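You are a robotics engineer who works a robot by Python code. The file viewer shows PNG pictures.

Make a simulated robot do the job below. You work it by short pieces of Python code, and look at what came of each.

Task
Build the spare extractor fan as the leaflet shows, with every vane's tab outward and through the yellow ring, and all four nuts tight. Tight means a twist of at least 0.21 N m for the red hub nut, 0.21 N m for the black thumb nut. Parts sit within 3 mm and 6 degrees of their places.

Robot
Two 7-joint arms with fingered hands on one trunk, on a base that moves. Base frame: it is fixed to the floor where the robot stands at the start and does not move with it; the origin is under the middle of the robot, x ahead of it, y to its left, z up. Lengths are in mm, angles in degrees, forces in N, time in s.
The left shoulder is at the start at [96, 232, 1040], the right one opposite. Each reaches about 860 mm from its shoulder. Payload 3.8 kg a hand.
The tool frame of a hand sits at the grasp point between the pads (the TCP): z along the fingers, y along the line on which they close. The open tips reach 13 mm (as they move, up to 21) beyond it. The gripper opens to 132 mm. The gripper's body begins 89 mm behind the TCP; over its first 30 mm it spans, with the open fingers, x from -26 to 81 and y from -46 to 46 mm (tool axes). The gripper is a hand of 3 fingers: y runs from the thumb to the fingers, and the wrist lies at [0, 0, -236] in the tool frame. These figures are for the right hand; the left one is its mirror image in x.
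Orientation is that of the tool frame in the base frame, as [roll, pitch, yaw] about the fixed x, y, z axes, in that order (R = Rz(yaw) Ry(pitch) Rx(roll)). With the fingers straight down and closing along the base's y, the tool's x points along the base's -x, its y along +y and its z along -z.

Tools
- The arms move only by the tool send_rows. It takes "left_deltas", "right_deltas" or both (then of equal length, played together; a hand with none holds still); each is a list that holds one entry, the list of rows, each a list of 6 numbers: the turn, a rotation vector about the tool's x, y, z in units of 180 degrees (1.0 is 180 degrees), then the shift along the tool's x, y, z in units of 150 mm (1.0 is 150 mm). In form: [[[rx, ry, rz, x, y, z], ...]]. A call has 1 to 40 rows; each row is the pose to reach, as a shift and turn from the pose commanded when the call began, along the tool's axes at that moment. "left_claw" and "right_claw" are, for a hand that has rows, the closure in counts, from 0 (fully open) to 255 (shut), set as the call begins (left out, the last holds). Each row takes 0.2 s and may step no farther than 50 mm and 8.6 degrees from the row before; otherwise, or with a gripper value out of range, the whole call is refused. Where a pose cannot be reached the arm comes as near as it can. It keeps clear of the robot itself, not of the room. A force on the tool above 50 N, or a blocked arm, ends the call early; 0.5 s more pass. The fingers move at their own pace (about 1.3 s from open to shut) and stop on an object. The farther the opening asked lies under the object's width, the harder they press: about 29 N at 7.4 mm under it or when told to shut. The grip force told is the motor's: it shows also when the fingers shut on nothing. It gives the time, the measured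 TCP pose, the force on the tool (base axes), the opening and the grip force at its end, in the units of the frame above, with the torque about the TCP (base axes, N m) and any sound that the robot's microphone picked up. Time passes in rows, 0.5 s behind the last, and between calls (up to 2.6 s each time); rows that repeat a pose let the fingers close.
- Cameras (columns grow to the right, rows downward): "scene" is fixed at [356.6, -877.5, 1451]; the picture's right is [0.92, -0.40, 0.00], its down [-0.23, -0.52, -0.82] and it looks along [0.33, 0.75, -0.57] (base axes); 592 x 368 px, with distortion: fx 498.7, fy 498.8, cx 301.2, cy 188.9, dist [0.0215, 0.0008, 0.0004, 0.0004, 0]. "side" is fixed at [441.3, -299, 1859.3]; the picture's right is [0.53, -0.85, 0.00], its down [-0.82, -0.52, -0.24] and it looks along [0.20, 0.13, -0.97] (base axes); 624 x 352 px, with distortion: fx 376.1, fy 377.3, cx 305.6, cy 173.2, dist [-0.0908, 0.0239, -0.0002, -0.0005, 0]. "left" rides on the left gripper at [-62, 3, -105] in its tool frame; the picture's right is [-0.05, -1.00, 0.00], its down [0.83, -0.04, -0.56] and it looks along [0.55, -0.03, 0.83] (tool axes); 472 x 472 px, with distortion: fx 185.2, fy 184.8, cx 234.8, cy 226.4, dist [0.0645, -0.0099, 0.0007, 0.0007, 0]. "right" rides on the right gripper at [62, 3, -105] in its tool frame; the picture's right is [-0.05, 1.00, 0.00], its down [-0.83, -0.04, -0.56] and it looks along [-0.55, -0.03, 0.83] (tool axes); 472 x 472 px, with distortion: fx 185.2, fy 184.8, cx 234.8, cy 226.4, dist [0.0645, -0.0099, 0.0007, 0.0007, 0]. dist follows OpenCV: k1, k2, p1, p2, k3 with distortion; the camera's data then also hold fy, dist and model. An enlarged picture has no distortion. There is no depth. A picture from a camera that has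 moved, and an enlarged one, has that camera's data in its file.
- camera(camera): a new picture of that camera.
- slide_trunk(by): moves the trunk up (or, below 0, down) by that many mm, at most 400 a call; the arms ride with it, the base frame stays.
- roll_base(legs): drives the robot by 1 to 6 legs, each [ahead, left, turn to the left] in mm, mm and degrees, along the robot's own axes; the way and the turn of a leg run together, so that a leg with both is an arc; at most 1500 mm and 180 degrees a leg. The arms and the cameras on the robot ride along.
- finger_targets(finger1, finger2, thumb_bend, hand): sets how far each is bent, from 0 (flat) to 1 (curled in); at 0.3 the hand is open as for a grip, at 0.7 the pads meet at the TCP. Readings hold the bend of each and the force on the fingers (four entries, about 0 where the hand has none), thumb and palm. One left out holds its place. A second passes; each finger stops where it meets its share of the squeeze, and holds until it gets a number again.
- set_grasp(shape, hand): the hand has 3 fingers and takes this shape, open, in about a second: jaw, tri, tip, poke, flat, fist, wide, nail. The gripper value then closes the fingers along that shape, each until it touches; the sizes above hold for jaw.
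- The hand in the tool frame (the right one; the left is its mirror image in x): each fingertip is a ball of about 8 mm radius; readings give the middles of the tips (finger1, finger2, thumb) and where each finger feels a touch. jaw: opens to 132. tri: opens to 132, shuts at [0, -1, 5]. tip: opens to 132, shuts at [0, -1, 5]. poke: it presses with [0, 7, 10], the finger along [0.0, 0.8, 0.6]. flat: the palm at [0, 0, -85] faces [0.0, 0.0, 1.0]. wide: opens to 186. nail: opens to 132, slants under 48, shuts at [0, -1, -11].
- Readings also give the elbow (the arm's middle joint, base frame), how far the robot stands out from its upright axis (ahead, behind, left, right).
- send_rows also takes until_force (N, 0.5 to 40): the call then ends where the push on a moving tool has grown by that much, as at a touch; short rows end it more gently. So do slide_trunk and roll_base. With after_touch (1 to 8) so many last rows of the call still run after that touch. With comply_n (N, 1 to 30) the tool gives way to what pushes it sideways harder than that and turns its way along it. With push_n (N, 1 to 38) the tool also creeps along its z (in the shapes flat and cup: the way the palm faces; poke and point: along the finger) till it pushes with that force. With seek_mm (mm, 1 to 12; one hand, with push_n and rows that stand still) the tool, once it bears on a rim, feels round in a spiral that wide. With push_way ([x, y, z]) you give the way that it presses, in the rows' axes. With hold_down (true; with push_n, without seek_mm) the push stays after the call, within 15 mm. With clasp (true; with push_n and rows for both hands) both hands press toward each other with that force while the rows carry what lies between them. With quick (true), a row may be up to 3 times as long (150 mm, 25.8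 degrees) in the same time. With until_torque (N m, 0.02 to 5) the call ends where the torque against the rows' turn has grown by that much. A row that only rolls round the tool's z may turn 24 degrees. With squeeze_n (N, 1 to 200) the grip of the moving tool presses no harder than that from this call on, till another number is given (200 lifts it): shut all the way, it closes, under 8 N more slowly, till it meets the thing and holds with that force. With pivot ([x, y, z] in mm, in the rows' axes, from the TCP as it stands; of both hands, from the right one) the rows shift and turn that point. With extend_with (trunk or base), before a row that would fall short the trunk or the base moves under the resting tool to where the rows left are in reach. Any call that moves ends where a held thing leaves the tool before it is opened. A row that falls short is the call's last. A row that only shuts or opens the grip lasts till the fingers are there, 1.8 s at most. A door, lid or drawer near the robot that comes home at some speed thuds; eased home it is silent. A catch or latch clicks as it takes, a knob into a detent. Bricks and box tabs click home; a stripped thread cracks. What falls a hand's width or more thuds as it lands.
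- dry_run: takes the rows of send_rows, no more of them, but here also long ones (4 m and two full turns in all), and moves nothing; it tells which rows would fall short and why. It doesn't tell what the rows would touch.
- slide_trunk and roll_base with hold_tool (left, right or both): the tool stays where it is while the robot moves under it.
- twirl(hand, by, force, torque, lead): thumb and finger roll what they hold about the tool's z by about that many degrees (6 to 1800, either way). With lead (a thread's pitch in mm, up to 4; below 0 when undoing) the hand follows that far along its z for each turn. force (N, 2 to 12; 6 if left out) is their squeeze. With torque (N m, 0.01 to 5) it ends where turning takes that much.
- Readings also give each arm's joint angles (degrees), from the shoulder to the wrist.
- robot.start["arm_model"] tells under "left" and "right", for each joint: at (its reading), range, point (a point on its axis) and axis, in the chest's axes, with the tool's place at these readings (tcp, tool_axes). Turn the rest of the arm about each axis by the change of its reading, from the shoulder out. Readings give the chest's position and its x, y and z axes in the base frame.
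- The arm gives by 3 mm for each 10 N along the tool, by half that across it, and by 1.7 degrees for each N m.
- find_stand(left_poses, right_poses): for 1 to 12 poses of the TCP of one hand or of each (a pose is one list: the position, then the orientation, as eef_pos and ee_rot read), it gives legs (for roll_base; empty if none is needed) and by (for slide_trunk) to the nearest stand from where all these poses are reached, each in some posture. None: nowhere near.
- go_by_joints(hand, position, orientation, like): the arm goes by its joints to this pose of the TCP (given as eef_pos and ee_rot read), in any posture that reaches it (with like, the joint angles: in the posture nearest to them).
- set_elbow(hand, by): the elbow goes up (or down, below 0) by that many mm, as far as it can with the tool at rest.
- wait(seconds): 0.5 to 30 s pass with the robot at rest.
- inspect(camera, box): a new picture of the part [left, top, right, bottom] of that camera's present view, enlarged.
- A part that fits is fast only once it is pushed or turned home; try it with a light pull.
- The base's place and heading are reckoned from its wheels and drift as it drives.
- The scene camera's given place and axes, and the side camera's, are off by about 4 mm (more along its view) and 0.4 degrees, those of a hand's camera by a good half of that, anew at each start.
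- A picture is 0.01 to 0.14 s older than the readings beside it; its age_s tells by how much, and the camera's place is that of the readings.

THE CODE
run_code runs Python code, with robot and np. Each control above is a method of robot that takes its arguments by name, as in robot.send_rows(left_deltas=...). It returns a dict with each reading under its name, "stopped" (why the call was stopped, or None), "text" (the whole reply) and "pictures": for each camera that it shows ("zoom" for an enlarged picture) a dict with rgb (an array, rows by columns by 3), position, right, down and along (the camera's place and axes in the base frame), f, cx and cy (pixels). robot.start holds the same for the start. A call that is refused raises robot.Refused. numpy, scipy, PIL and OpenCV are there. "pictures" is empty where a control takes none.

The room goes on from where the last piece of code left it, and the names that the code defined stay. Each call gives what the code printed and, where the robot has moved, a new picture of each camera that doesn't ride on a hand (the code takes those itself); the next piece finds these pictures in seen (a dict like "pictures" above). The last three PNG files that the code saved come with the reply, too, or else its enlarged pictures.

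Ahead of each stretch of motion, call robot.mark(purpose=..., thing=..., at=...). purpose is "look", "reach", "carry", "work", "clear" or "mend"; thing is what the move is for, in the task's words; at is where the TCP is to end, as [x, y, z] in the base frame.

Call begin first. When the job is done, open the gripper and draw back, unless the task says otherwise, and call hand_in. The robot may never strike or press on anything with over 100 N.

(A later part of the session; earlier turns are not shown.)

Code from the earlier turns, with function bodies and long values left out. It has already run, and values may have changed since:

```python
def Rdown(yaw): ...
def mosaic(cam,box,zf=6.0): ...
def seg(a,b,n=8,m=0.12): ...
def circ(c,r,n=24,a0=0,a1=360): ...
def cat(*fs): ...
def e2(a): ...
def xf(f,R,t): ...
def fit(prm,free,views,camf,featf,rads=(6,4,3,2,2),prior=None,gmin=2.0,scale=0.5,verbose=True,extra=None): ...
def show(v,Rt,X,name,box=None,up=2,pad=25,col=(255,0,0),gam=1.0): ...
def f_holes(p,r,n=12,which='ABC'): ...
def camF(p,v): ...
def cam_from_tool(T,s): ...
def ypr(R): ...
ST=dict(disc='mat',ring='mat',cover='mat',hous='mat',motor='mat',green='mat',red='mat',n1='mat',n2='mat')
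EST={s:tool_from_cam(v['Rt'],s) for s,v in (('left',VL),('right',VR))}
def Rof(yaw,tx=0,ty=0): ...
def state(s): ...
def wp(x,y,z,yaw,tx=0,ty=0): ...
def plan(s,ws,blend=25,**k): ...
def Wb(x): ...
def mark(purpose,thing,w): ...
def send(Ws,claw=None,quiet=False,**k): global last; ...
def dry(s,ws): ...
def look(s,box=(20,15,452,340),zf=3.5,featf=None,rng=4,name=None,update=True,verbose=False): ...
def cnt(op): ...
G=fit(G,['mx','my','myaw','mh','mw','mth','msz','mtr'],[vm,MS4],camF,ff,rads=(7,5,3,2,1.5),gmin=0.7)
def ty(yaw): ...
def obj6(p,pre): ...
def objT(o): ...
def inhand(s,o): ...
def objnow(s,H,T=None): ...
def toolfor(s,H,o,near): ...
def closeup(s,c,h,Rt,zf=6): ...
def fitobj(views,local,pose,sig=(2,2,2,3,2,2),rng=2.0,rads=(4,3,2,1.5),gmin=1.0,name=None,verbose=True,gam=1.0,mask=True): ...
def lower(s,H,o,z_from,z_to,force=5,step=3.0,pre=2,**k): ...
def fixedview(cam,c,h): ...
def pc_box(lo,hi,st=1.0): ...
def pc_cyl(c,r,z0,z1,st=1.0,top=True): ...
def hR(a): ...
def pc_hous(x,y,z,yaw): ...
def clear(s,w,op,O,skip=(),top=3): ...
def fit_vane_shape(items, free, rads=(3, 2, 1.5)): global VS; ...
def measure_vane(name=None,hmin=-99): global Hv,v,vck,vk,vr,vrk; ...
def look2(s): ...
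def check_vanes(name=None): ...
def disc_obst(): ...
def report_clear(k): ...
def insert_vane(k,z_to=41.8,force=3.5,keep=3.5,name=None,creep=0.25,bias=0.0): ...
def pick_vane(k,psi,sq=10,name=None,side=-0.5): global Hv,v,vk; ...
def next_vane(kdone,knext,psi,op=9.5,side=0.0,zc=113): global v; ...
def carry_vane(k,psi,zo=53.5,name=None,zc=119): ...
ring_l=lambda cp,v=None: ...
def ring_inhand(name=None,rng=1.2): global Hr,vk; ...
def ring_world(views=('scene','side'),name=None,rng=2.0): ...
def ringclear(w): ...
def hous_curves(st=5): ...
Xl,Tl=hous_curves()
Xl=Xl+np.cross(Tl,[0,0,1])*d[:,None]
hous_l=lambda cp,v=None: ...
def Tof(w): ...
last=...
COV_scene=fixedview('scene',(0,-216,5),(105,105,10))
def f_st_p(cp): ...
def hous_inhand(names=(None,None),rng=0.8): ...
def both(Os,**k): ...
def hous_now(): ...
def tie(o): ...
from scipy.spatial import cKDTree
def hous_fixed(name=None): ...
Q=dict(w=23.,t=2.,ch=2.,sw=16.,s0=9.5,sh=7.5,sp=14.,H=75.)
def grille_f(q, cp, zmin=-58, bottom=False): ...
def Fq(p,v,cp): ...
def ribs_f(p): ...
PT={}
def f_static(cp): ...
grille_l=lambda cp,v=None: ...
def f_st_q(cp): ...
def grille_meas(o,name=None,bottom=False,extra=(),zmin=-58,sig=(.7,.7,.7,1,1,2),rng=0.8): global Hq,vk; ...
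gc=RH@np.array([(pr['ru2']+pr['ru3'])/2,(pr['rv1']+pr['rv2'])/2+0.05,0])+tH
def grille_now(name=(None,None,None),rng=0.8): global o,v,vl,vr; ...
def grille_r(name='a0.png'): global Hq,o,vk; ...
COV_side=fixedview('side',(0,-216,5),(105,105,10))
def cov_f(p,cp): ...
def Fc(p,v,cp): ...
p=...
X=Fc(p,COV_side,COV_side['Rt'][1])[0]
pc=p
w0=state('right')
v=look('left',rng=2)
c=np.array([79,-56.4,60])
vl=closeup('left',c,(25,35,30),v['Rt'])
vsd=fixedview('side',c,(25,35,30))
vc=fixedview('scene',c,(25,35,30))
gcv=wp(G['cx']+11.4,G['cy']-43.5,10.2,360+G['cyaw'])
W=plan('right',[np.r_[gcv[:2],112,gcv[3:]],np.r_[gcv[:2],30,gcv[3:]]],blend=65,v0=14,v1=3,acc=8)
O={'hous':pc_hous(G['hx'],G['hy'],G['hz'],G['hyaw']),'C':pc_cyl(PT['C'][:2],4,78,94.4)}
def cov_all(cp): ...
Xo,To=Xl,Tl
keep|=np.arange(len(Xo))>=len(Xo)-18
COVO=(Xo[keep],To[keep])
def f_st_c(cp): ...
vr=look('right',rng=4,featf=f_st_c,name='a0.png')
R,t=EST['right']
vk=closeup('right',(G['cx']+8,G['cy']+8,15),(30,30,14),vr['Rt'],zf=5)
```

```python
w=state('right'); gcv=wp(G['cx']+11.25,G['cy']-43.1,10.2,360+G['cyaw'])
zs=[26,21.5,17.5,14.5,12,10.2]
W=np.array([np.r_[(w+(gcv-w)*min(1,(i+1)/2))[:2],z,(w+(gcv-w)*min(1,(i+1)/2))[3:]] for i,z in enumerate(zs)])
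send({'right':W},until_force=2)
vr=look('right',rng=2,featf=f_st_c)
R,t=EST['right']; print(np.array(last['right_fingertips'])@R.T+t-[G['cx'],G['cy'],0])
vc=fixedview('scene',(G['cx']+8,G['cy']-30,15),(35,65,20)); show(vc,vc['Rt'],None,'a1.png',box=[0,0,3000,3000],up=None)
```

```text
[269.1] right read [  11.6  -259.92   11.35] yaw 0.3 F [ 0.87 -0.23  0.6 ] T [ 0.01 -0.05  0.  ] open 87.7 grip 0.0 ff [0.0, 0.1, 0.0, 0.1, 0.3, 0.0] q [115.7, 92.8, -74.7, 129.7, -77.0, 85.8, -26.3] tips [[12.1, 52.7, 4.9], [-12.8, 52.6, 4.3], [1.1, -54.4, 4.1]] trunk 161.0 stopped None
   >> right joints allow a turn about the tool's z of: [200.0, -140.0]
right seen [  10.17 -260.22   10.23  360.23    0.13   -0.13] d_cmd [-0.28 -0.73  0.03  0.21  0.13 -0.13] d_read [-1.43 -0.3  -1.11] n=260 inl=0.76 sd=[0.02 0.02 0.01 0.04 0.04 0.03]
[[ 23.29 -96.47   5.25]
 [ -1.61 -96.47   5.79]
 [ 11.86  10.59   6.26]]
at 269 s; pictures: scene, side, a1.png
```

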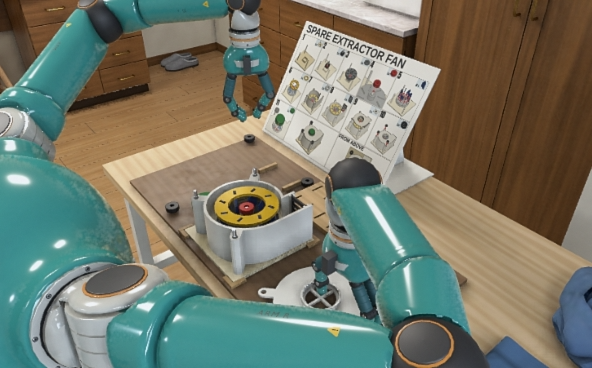

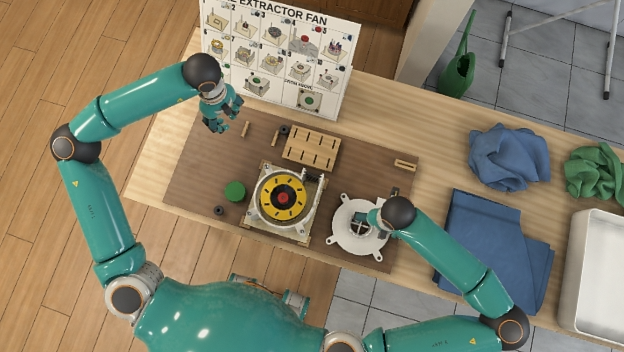

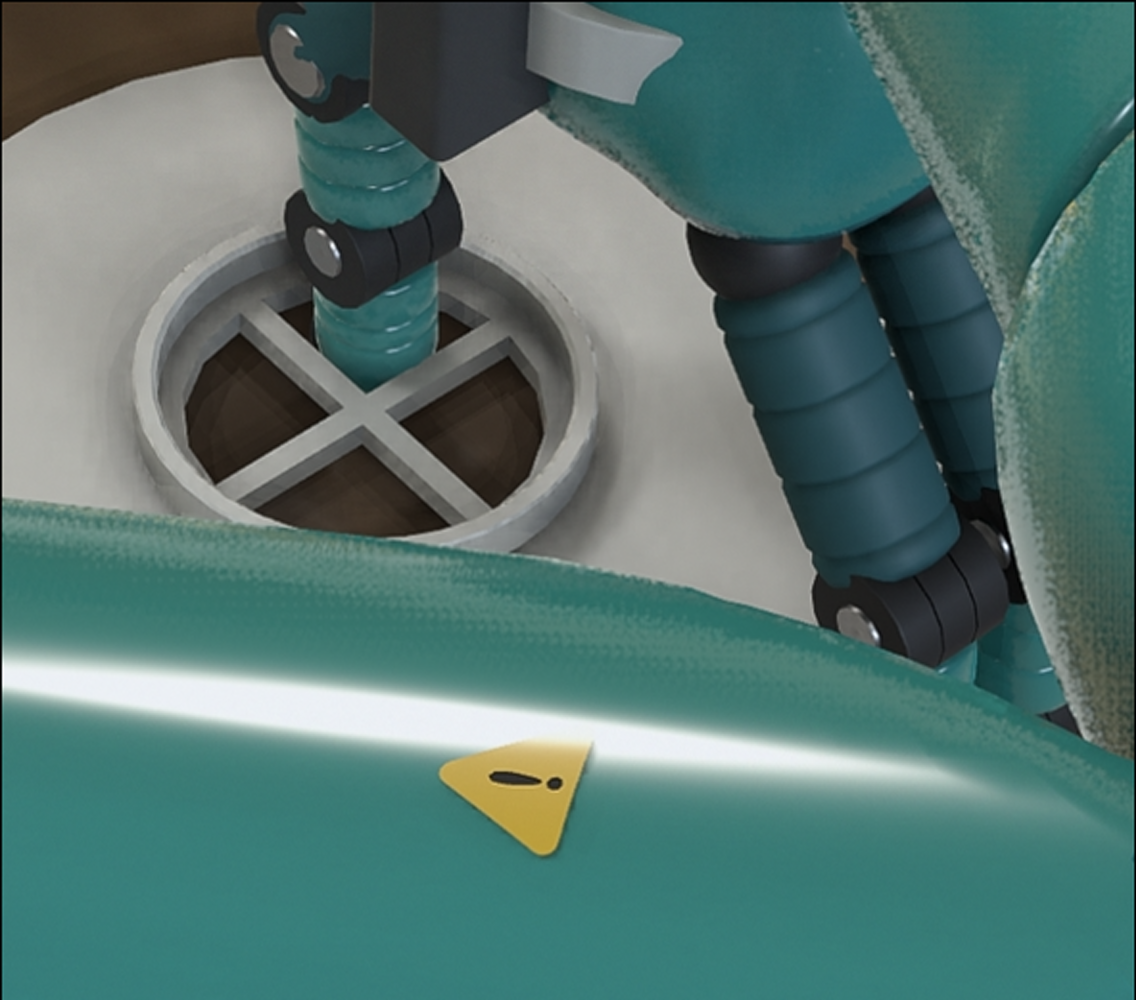

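```python
w=state('right'); w1=w+[0.2,2.0,-0.7,-0.2,-0.1,0.1]
send({'right':np.array([w1,w1,w1])},claw={'right':255},squeeze_n=15)
cover_l=lambda cp,v=None: cov_all(cp)
ST['cover']='hand'
def cover_inhand(o=None,name=None,rng=1.2):
    global Hc,vk
    Rt=cam_from_tool(EST['right'],'right'); o=objnow('right',Hc) if o is None else o; vk=mosaic('right',(10,15,400,340),3.5); vk['Rt']=Rt
    o=fitobj([vk],cover_l,o,sig=(1.5,1.5,1.5,1,1.5,1.5),rng=rng,name=[name],rads=(5,4,3,2,1.5)); Hc=inhand('right',o); print('cover in hand',Hc[1],ypr(Hc[0]@Rdown(0))); return o
o=cover_inhand(np.array([G['cx'],G['cy'],G['cz'],G['cyaw'],0,0]))
mark('carry','cover',toolfor('right',Hc,[0.5,-0.5,83,0,0,0],360))
w=state('right'); send({'right':np.array([w+[0,0,d_,0,0,0] for d_ in (2,6,12,17)])})
o=cover_inhand(name='a0.png')
```

```text
[270.2] right read [  11.56 -256.91   10.35] yaw 0.3 F [ 0.05 -0.22 -0.2 ] T [0.03 0.02 0.02] open 81.0 grip 15.1 ff [5.6, 6.4, 0.0, 0.0, 11.8, 0.0] q [115.8, 92.4, -74.6, 129.8, -77.0, 85.9, -25.8] tips [[12.5, 49.0, 5.7], [-12.3, 47.6, 5.0], [-0.4, -49.7, 4.0]] trunk 161.0 stopped None
   >> right joints allow a turn about the tool's z of: [200.0, -140.0]
[('right', 168, 185, 0.29)]
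ox=-0.33(0.01) oy=-216.56(0.02) oz=7.73(0.02) oyaw=-0.36(0.01) otx=-0.03(0.02) oty=0.12(0.02)
cover in hand [-10.68 -41.67   1.81] [0.06 0.16 0.39]
[271.4] right read [  12.47 -257.77   28.55] yaw 0.3 F [ 0.34  0.12 -0.3 ] T [-0.04  0.    0.01] open 79.7 grip 15.0 ff [6.6, 7.0, 0.0, 0.0, 13.7, 0.0] q [117.4, 92.5, -73.1, 128.9, -74.8, 88.1, -26.2] tips [[11.8, 47.7, 5.8], [-12.3, 47.6, 5.0], [-0.4, -49.7, 4.0]] trunk 161.0 stopped None
   >> right joints allow a turn about the tool's z of: [200.0, -140.0]
[('right', 161, 182, 0.33)]
ox=-0.35(0.01) oy=-216.22(0.02) oz=24.06(0.02) oyaw=-0.37(0.01) otx=-0.13(0.02) oty=-0.79(0.02)
cover in hand [-10.7  -42.     2.49] [ 0.16 -0.75  0.4 ]
at 271 s; pictures: scene, side, a0.png
```

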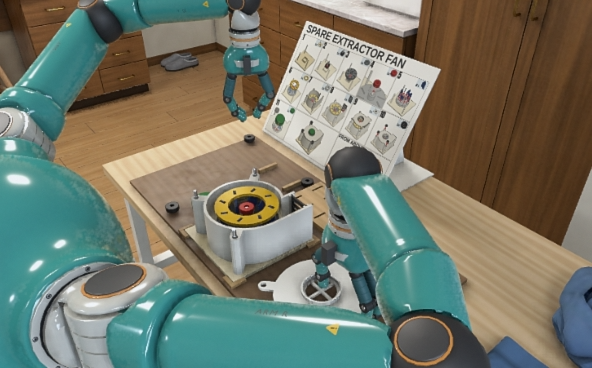

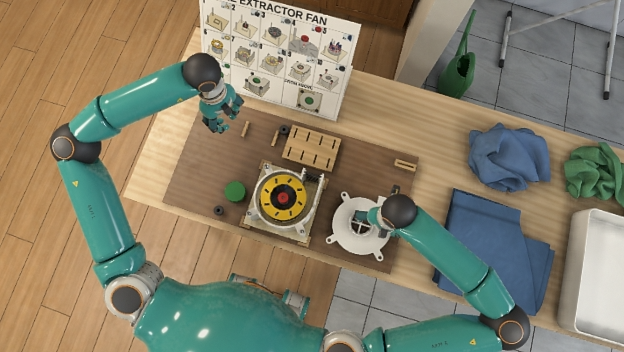

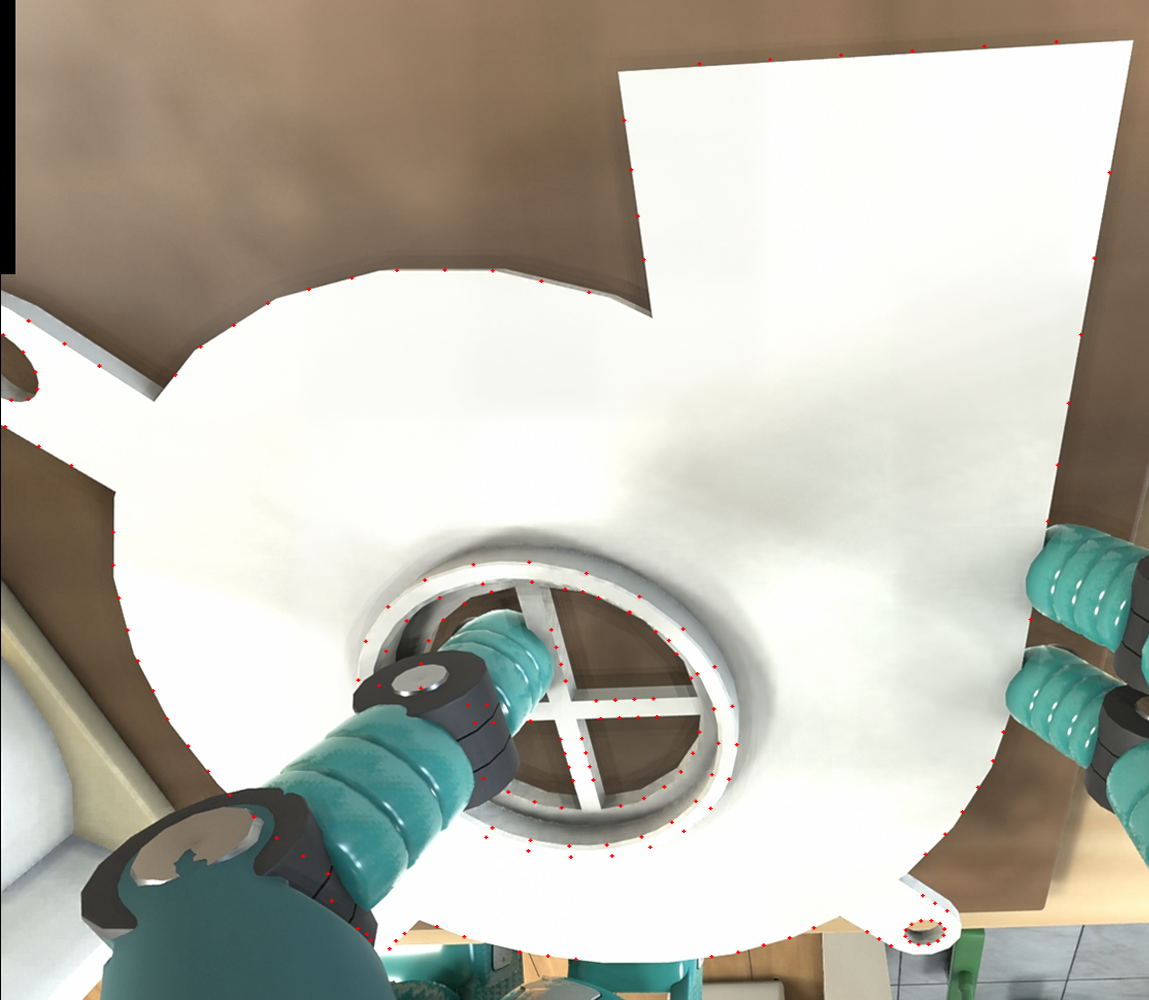

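```python
tc=np.array([np.mean([PT[a][0]-G[a+'x'] for a in 'ABC']),np.mean([PT[a][1]-G[a+'y'] for a in 'ABC'])]); print(tc)
ws=[toolfor('right',Hc,p_,360) for p_ in ([o[0],o[1],120,0,0,0],[tc[0],tc[1],120,0,0,0],[tc[0],tc[1],104.5,0,0,0])]
W=plan('right',ws,blend=[60,14],vmax=28,v0=5,v1=2.5,acc=5)
PC=pc_hous(0,0,0,0); PC=PC[PC[:,2]>-1]-[0,0,4]; kd=cKDTree(np.concatenate([pc_hous(G['hx'],G['hy'],G['hz'],0)]+[pc_cyl(PT[a][:2],4,78,94.4) for a in 'ABC']))
print(len(W),[round(float(kd.query((PC@Hc[0].T+Hc[1])@Rof(*w[3:]).T+w[:3])[0].min()),1) for w in W])
send({'right':W})
o=cover_inhand(name='a0.png')
def cover_world(name=None,rng=1.6):
    global v
    o=objnow('right',Hc); v=look('left',rng=2); vs=[closeup('left',o[:3],(100,100,5),v['Rt'],zf=4)]+[fixedview(c_,o[:3],(100,100,5)) for c_ in ('scene','side')]
    o=fitobj(vs,cover_l,o,sig=(1.5,1.5,1.5,.6,.5,.5),rng=rng,name=name); Ro,to=objT(o); R=Ro@Hc[0].T; EST['right']=(R,to-R@Hc[1]); print('hand',state('right'))
    for a in 'ABC': print(a,(Ro@[G[a+'x'],G[a+'y'],-4]+to)-PT[a][:3])
    return o
ST['cover']='hand'
o=cover_world(['a1.png',None,'a2.png'])
```

```text
[ 0.48 -0.45]
16 [56.0, 56.0, 56.0, 55.3, 49.8, 33.1, 21.6, 21.6, 21.6, 21.6, 21.6, 21.6, 21.6, 18.5, 11.6, 7.9]
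[275.0] right read [ 13.98 -41.7  107.85] yaw 0.0 F [ 0.36 -0.61 -0.9 ] T [-0.05  0.02 -0.02] open 80.0 grip 15.1 ff [6.6, 7.0, 0.0, 0.0, 13.7, 0.1] q [135.3, 53.6, -72.6, 110.7, -66.6, 94.5, -0.8] tips [[11.8, 47.7, 5.8], [-12.3, 47.6, 5.0], [-0.4, -49.7, 4.0]] trunk 161.0 stopped None
   >> right joints allow a turn about the tool's z of: [190.0, -170.0]
[('right', 166, 184, 0.38)]
ox=0.52(0.02) oy=-0.46(0.02) oz=104.34(0.02) oyaw=-0.02(0.02) otx=0.02(0.02) oty=-0.30(0.02)
cover in hand [-10.67 -41.98   2.64] [ 0.14 -1.05  0.43]
left seen [135.1  185.68 145.   240.18  -0.32   0.05] d_cmd [ 0.12  0.12 -0.24 -0.01 -0.01  0.  ] d_read [-0.39  1.09  1.15] n=423 inl=0.54 sd=[0.02 0.02 0.01 0.13 0.12 0.08]
[('left', 139, 165, 0.4), ('scene', 144, 156, 0.3), ('side', 166, 201, 0.52)]
ox=1.81(0.02) oy=0.90(0.02) oz=105.06(0.02) oyaw=-0.25(0.02) otx=-0.03(0.02) oty=-0.24(0.02)
hand [ 12.64 -41.06 107.47 360.17   0.11   0.81]
A [1.67 1.12 6.91]
B [1.65 1.65 6.45]
C [0.98 1.58 6.67]
at 275 s; pictures: scene, side, a0.png, a1.png, a2.png
```

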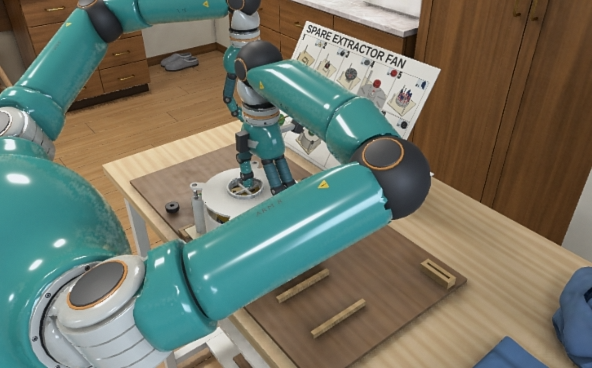

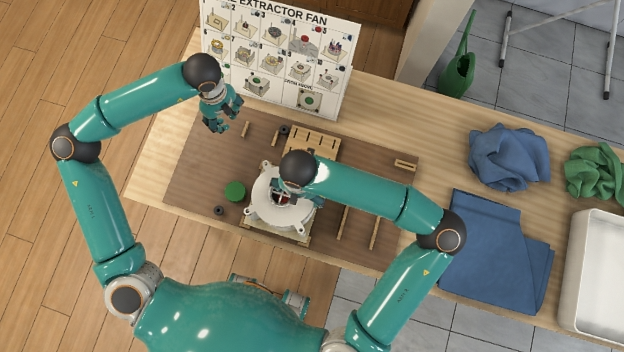

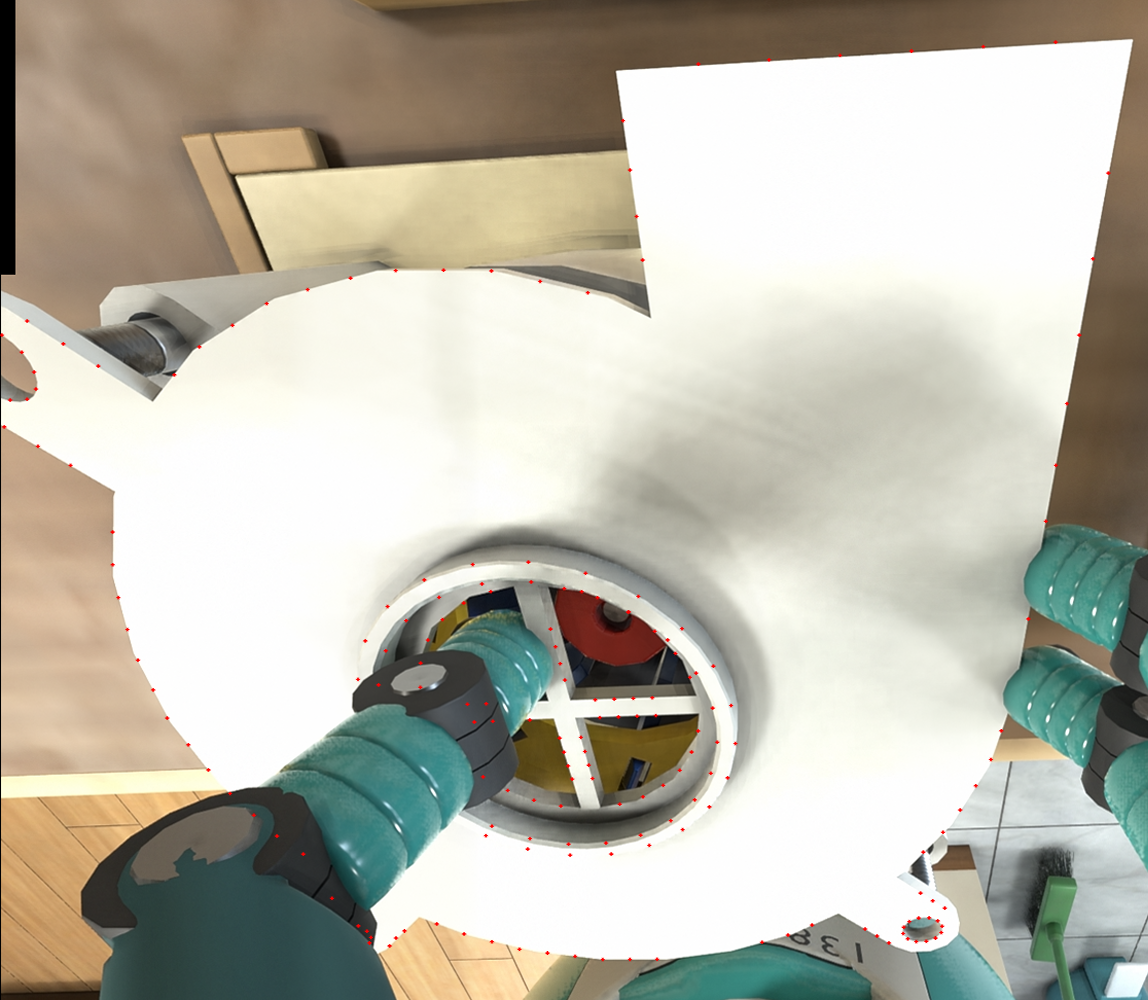

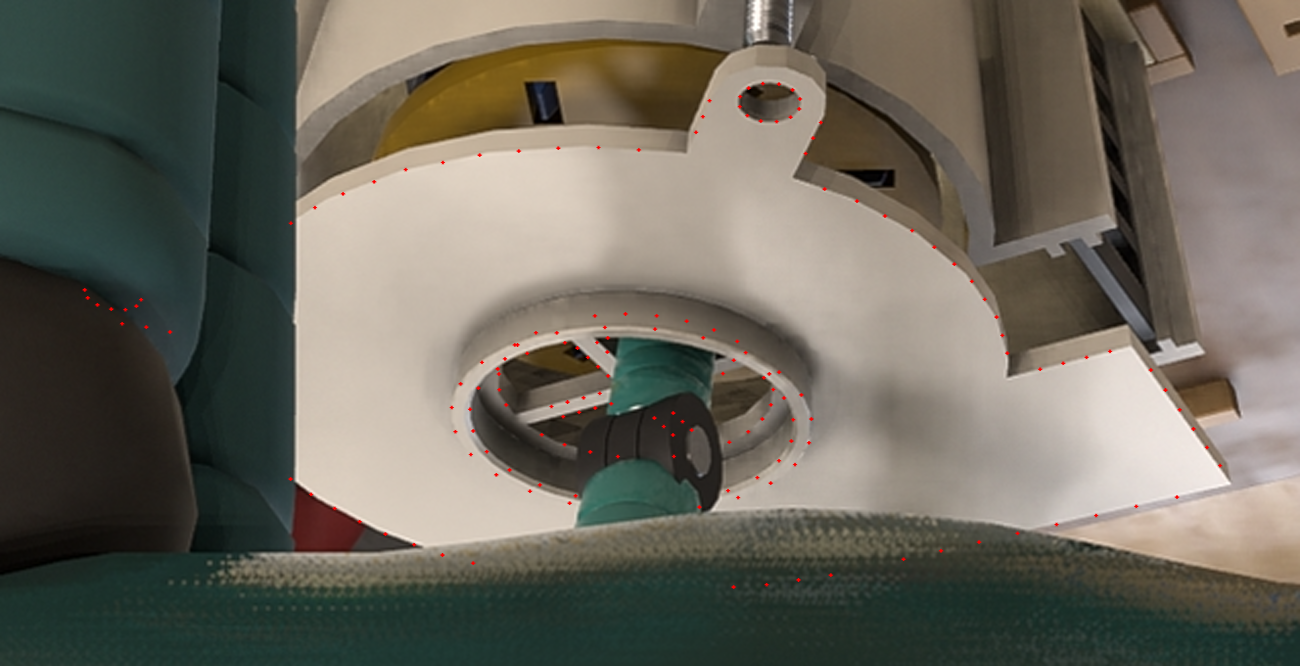

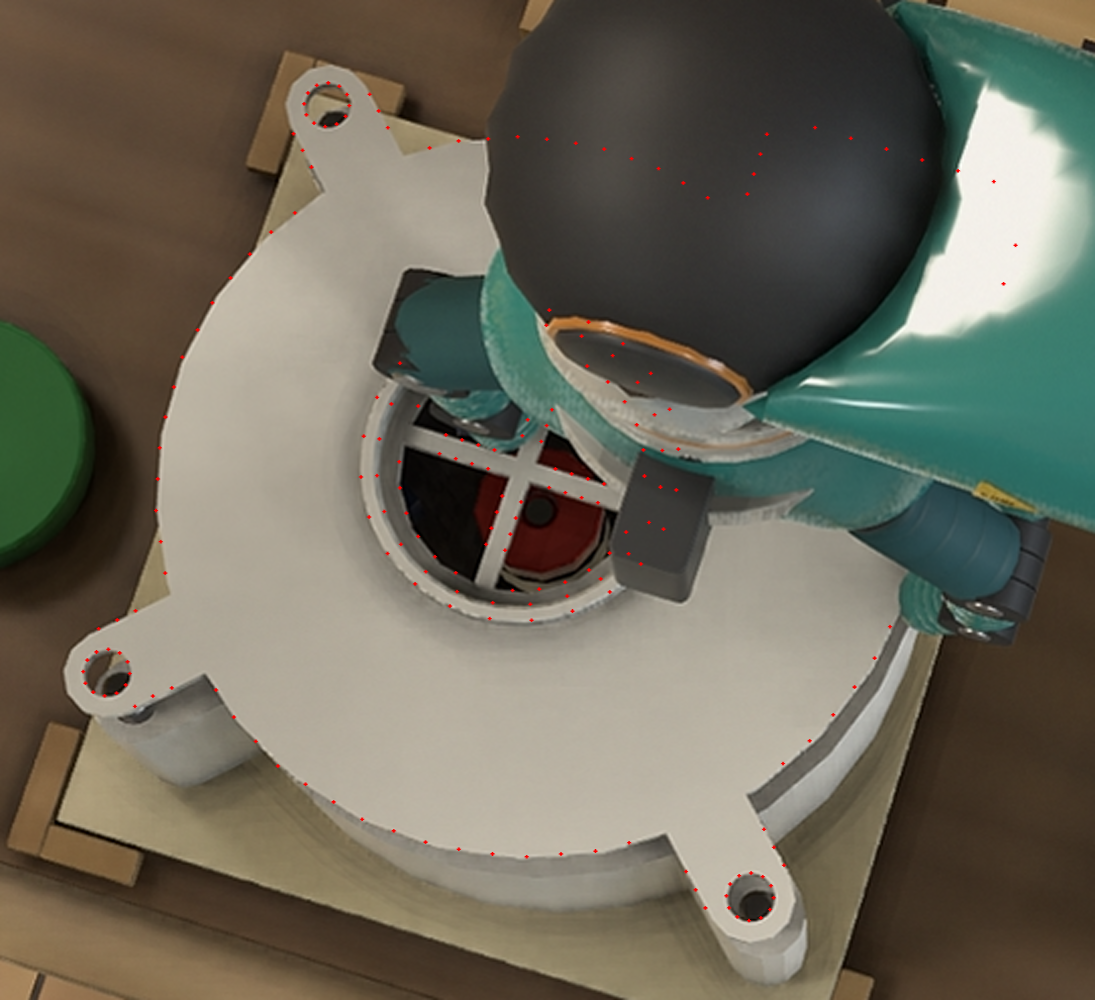

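```python
tg=[tc[0]+0.3,tc[1]+0.3,0,-0.04,0,0]
r=lower('right',Hc,tg,101.0,84.6,force=3,step=2.4,pre=3)
o=cover_inhand(); o=cover_world(['a1.png',None,'a2.png'])
```

```text
[277.3] right read [ 12.71 -42.61  88.45] yaw 0.7 F [-0.47 -0.6  -0.7 ] T [-0.04 -0.03 -0.02] open 80.0 grip 14.6 ff [6.6, 7.2, 0.1, 0.1, 13.7, 0.1] q [133.2, 53.6, -73.4, 112.5, -68.8, 92.9, -0.6] tips [[11.8, 47.7, 5.8], [-12.3, 47.6, 5.0], [-0.4, -49.7, 4.0]] trunk 161.0 stopped None
   >> right joints allow a turn about the tool's z of: [190.0, -170.0]
[('right', 169, 188, 0.34)]
ox=0.79(0.02) oy=-0.15(0.02) oz=84.60(0.02) oyaw=-0.05(0.02) otx=0.01(0.02) oty=-0.00(0.02)
cover in hand [-10.66 -41.98   2.65] [ 0.13 -1.05  0.43]
left seen [134.74 185.29 145.14 240.17  -0.2   -0.06] d_cmd [-0.36 -0.39  0.14 -0.01  0.12 -0.11] d_read [-0.75  0.7   1.29] n=416 inl=0.42 sd=[0.02 0.02 0.01 0.13 0.13 0.08]
[('left', 160, 181, 0.36), ('scene', 145, 154, 0.4), ('side', 167, 202, 0.4)]
ox=0.93(0.02) oy=-0.21(0.02) oz=84.58(0.02) oyaw=0.22(0.02) otx=0.08(0.02) oty=-0.37(0.03)
hand [ 12.1  -42.08  86.96 360.66   0.19   0.69]
A [  0.27   0.53 -13.3 ]
B [  0.23   0.   -14.05]
C [  0.71  -0.1  -14.1 ]
at 277 s; pictures: scene, side, a1.png, a2.png
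```

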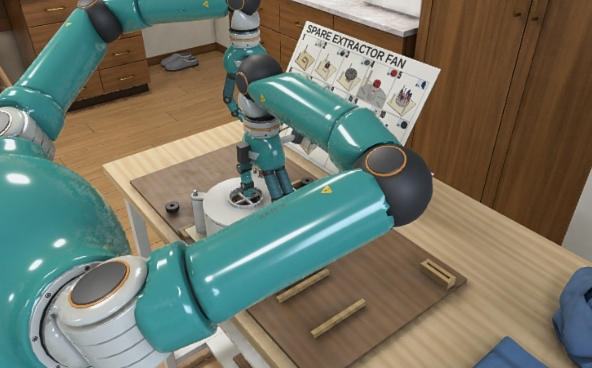

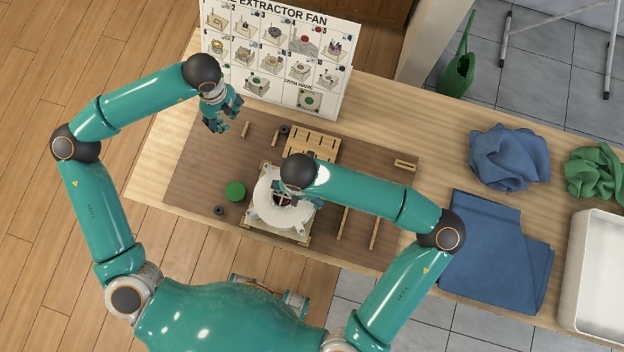

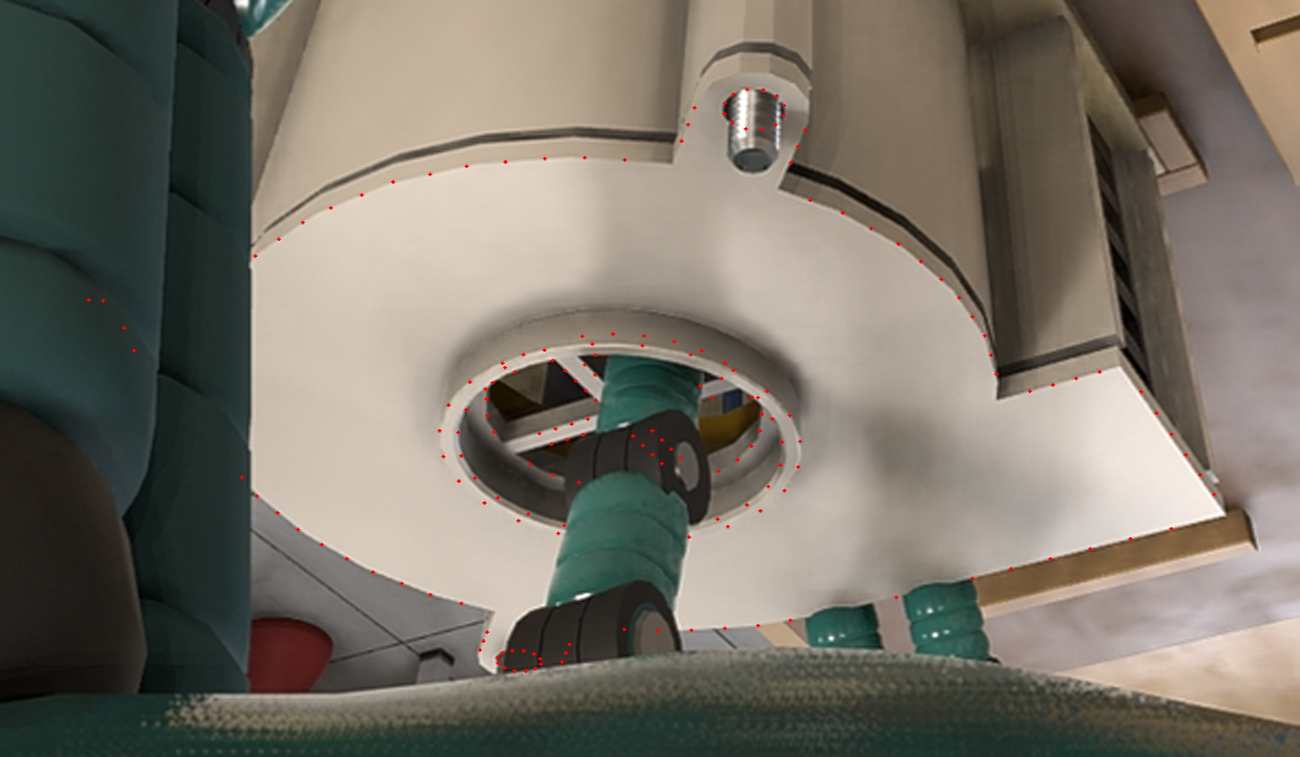

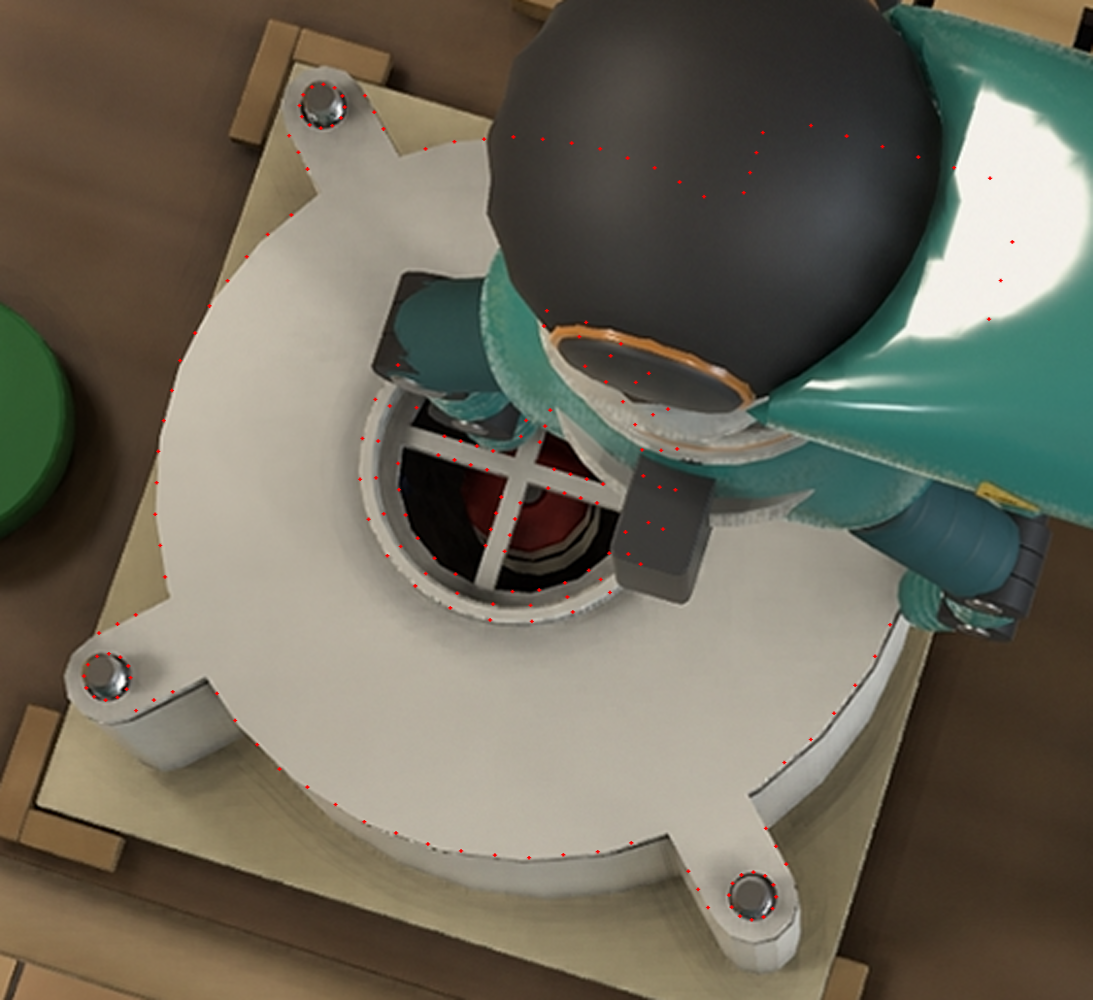

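```python
def obst2():
    O={'hous':pc_hous(G['hx'],G['hy'],82.3,G['hyaw'])}
    for a in 'ABC': O['post'+a]=pc_cyl(PT[a][:2],14 if ST.get('post'+a,'free')!='free' else 4,82,97.5 if ST.get('post'+a,'free')!='free' else 94.4)
    O['collar']=pc_cyl(tc,33,82,89.3); O['strip']=pc_box([143.5,78,-5],[194,86,4.4]); O['rack']=pc_box([118,-100.3,-5],[220,46,7.4],1.3)
    O['blocks']=np.concatenate([pc_box([68.5,90,-5],[98.3,98.3,0.3]),pc_box([-98.3,90,-5],[-68.5,98.3,0.3])])
    for n in ('n1','n2','n3'):
        if ST.get(n)=='mat': O[n]=pc_cyl((G[n+'x'],G[n+'y']),14,-2,9.5)
    if ST['green']=='mat': O['green']=pc_cyl((G['gx'],G['gy']),29,-5,10)
    return O
def nut_grip(c,psi,z=12.0): g=wp(c[0],c[1],z,psi); g[:3]-=1.8*ty(psi); return g
O=obst2()
for psi in (450,470,490,510): print(psi,clear('right',nut_grip((G['n1x'],G['n1y']),psi),34,O,skip=('n1',)))
for psi in range(90,135,5): print('n2',psi,clear('left',nut_grip((G['n2x'],G['n2y']),psi),30,O,skip=('n2',)))
c=PT['C']
dry('right',[wp(12,-42,125,361),wp(G['n1x'],G['n1y'],125,470),wp(G['n1x'],G['n1y'],12,470),wp(G['n1x'],G['n1y'],125,470),wp(c[0],c[1],125,520),wp(c[0],c[1],100,520),wp(c[0],c[1],100,205)])
```

```text
450 [(1.7, 'green', 'fb_tip'), (46.2, 'postB', 'back'), (48.2, 'blocks', 'fb_tip')]
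470 [(4.4, 'green', 'fb_tip'), (44.4, 'postB', 'back'), (47.0, 'hous', 'back')]
490 [(11.6, 'green', 'fb_tip'), (37.3, 'blocks', 'th_dip'), (44.2, 'postB', 'back')]
510 [(20.1, 'green', 'fb_tip'), (31.6, 'blocks', 'th_dip'), (36.2, 'hous', 'palm')]
n2 90 [(-1.5, 'rack', 'fb_tip'), (5.4, 'strip', 'th_tip'), (62.2, 'hous', 'th_pip')]
n2 95 [(0.4, 'rack', 'fb_tip'), (7.6, 'strip', 'th_tip'), (61.8, 'hous', 'th_pip')]
n2 100 [(2.3, 'rack', 'fb_tip'), (9.7, 'strip', 'th_tip'), (61.1, 'hous', 'th_pip')]
n2 105 [(3.6, 'rack', 'th_tip'), (11.9, 'strip', 'th_tip'), (61.3, 'hous', 'th_pip')]
n2 110 [(1.5, 'rack', 'th_tip'), (11.6, 'strip', 'fa_tip'), (62.5, 'hous', 'th_pip')]
n2 115 [(-0.6, 'rack', 'th_tip'), (10.0, 'strip', 'fa_tip'), (64.6, 'hous', 'th_pip')]
n2 120 [(-2.6, 'rack', 'th_tip'), (8.2, 'strip', 'fa_tip'), (67.5, 'hous', 'th_pip')]
n2 125 [(-4.4, 'rack', 'th_tip'), (6.4, 'strip', 'fa_tip'), (71.0, 'hous', 'th_pip')]
n2 130 [(-6.1, 'rack', 'th_tip'), (4.5, 'strip', 'fa_tip'), (72.2, 'hous', 'palm')]
every row is in reach
right fingertips at the last pose, as now bent (base frame): [[466.0, -211.0, 932.0], [484.0, -196.0, 932.0], [538.0, -279.0, 932.0]]
at 277 s; pictures: scene, side
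```

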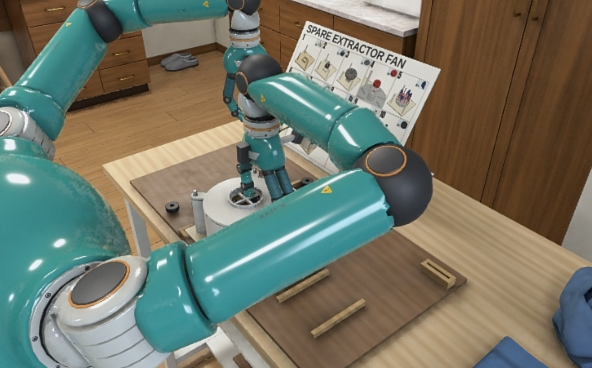

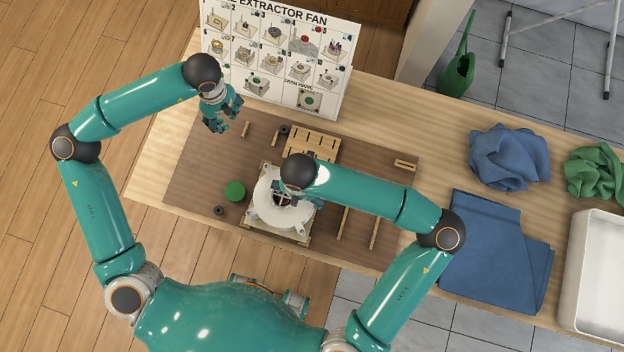

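```python
w0=state('right'); w1=w0+[0,-1.1,-1.6,0,0,0]; mark('clear','cover',wp(-12,15,128,392))
W=np.vstack([[w1,w1],plan('right',[w1+[0,0,17,0,0,0],np.r_[w1[:2],128,w1[3],0,0],wp(-12,15,128,392)],blend=[1,22],v0=4,v1=12,acc=8)])
send({'right':W},claw={'right':cnt(87.5)})
ST['cover']='hand'; v=look('left',rng=2); c=np.array([0,0,82.3]); vs=[closeup('left',c,(100,100,5),v['Rt'],zf=4)]+[fixedview(c_,c,(100,100,5)) for c_ in ('scene','side')]
o=fitobj(vs,cover_l,[0.8,-0.3,82.3,0.1,0,0],sig=(1,1,1,.6,.5,.5),rng=0.8,name=['a1.png','a0.png',None])
```

```text
[279.7] right read [-11.32  14.85 129.85] yaw 31.9 F [ 0.71 -1.22  0.4 ] T [ 0.01 -0.    0.  ] open 85.6 grip 0.1 ff [0.1, 0.0, 0.0, 0.0, 0.0, 0.0] q [137.8, 43.3, -68.1, 105.8, -65.9, 97.8, -25.1] tips [[12.1, 50.0, 6.4], [-12.7, 50.9, 4.5], [0.4, -53.7, 4.0]] trunk 161.0 stopped None
   >> right joints allow a turn about the tool's z of: [210.0, -150.0]
left seen [132.12 182.79 146.36 240.13   0.63  -0.93] d_cmd [-2.62 -2.5   1.22 -0.04  0.84 -0.88] d_read [-3.37 -1.8   2.51] n=420 inl=0.32 sd=[0.02 0.03 0.02 0.16 0.14 0.09]
[('left', 180, 200, 0.5), ('scene', 57, 74, 0.42), ('side', 110, 150, 0.51)]
ox=0.10(0.03) oy=-0.62(0.03) oz=80.04(0.03) oyaw=0.33(0.03) otx=1.32(0.03) oty=-1.12(0.03)
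at 280 s; pictures: scene, side, a1.png, a0.png
```

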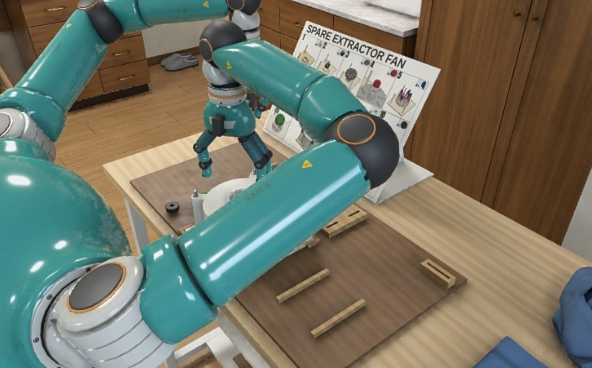

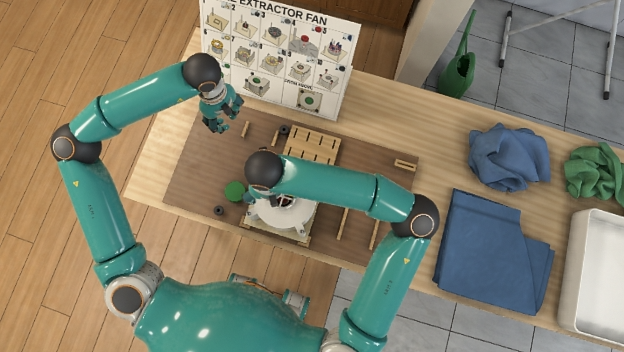

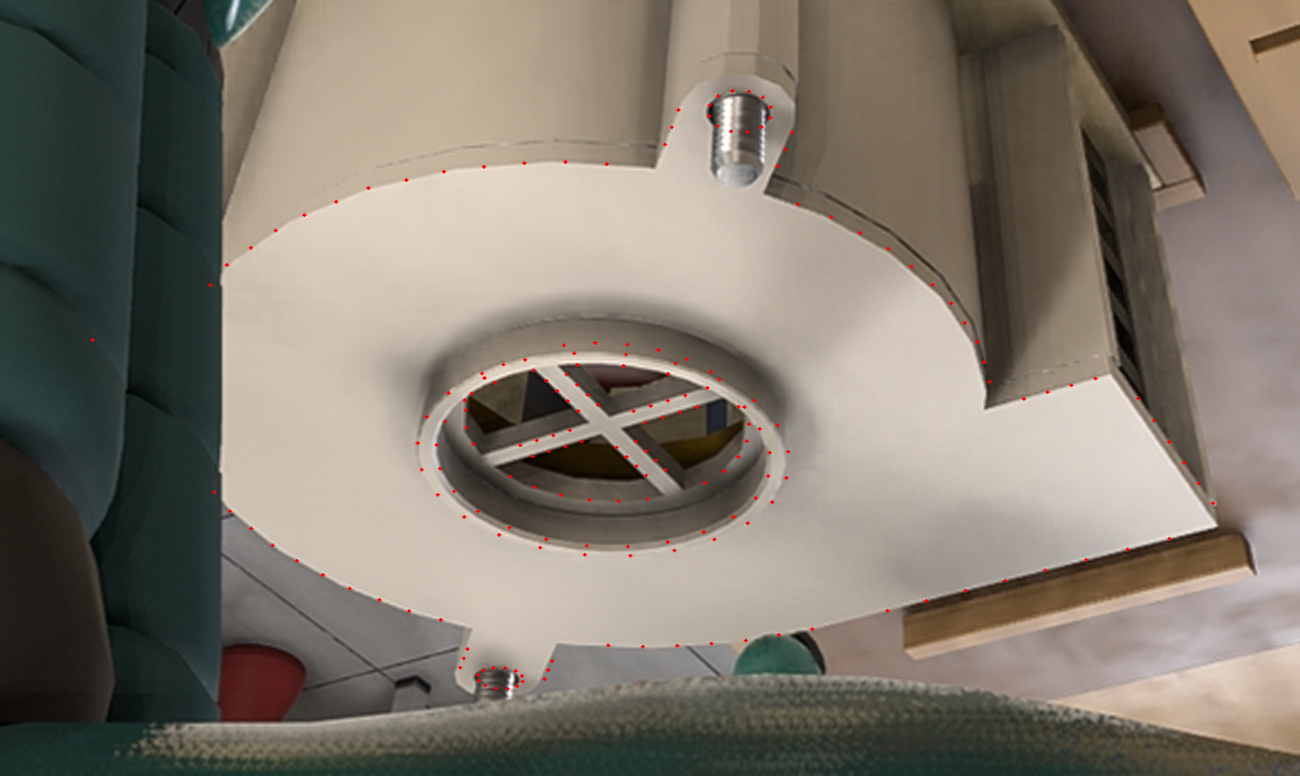

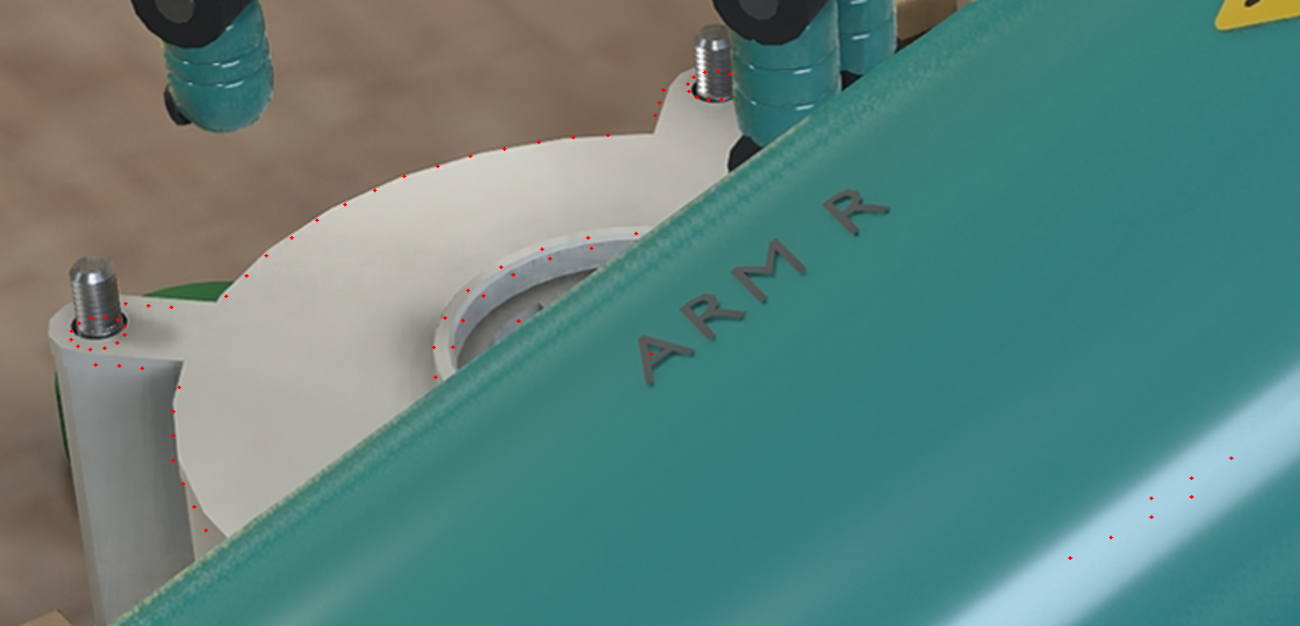

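```python
EST['left']=(Rof(240.19,-0.31,0.05),np.array([135.1,185.6,145.1]))
o=fitobj(vs[1:],cover_l,[0.9,-0.5,82.3,0.2,0,0],sig=(1,1,.5,.6,.2,.2),rng=0.8,name=['a0.png','a2.png'])
G.update(cx=o[0],cy=o[1],cz=o[2],cyaw=o[3],cch=6.8,cco=32.9,cci=29.8); ST['cover']='on'
def f_cover_local(p): return cat(circ([0,0,p['cch']],p['cco'],24),seg([p['cou'],-30,0],[p['cou'],-82,0],6),seg([85,p['cov'],0],[8,p['cov'],0],8),seg([68,p['cov2'],0],[86,p['cov2'],0],4),COVO,
    *[seg(e2(90*k)*5+e2(90*k+90)*sg*p['cbw'],e2(90*k)*15+e2(90*k+90)*sg*p['cbw'],3) for k in range(4) for sg in (1,-1) if ST['green']!='on'])
v=look('left',rng=2,name='a1.png')
vs[0]['Rt']=v['Rt']; o=fitobj(vs,cover_l,o,sig=(1,1,1,.6,.5,.5),rng=0.4)
```

```text
[('scene', 68, 74, 0.23), ('side', 110, 150, 0.27)]
ox=0.02(0.03) oy=-1.26(0.04) oz=82.52(0.12) oyaw=0.04(0.03) otx=-0.09(0.10) oty=-0.03(0.05)
left seen [135.05 185.73 145.24 240.2   -0.33   0.07] d_cmd [-0.05  0.13  0.14  0.01 -0.02  0.02] d_read [-0.44  1.13  1.4 ] n=259 inl=0.76 sd=[0.02 0.02 0.01 0.12 0.12 0.08]
[('left', 192, 201, 0.22), ('scene', 65, 75, 0.22), ('side', 111, 150, 0.24)]
ox=0.04(0.02) oy=-1.25(0.03) oz=82.47(0.02) oyaw=0.07(0.02) otx=-0.06(0.02) oty=-0.00(0.03)
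at 280 s; pictures: a0.png, a2.png, a1.png
```

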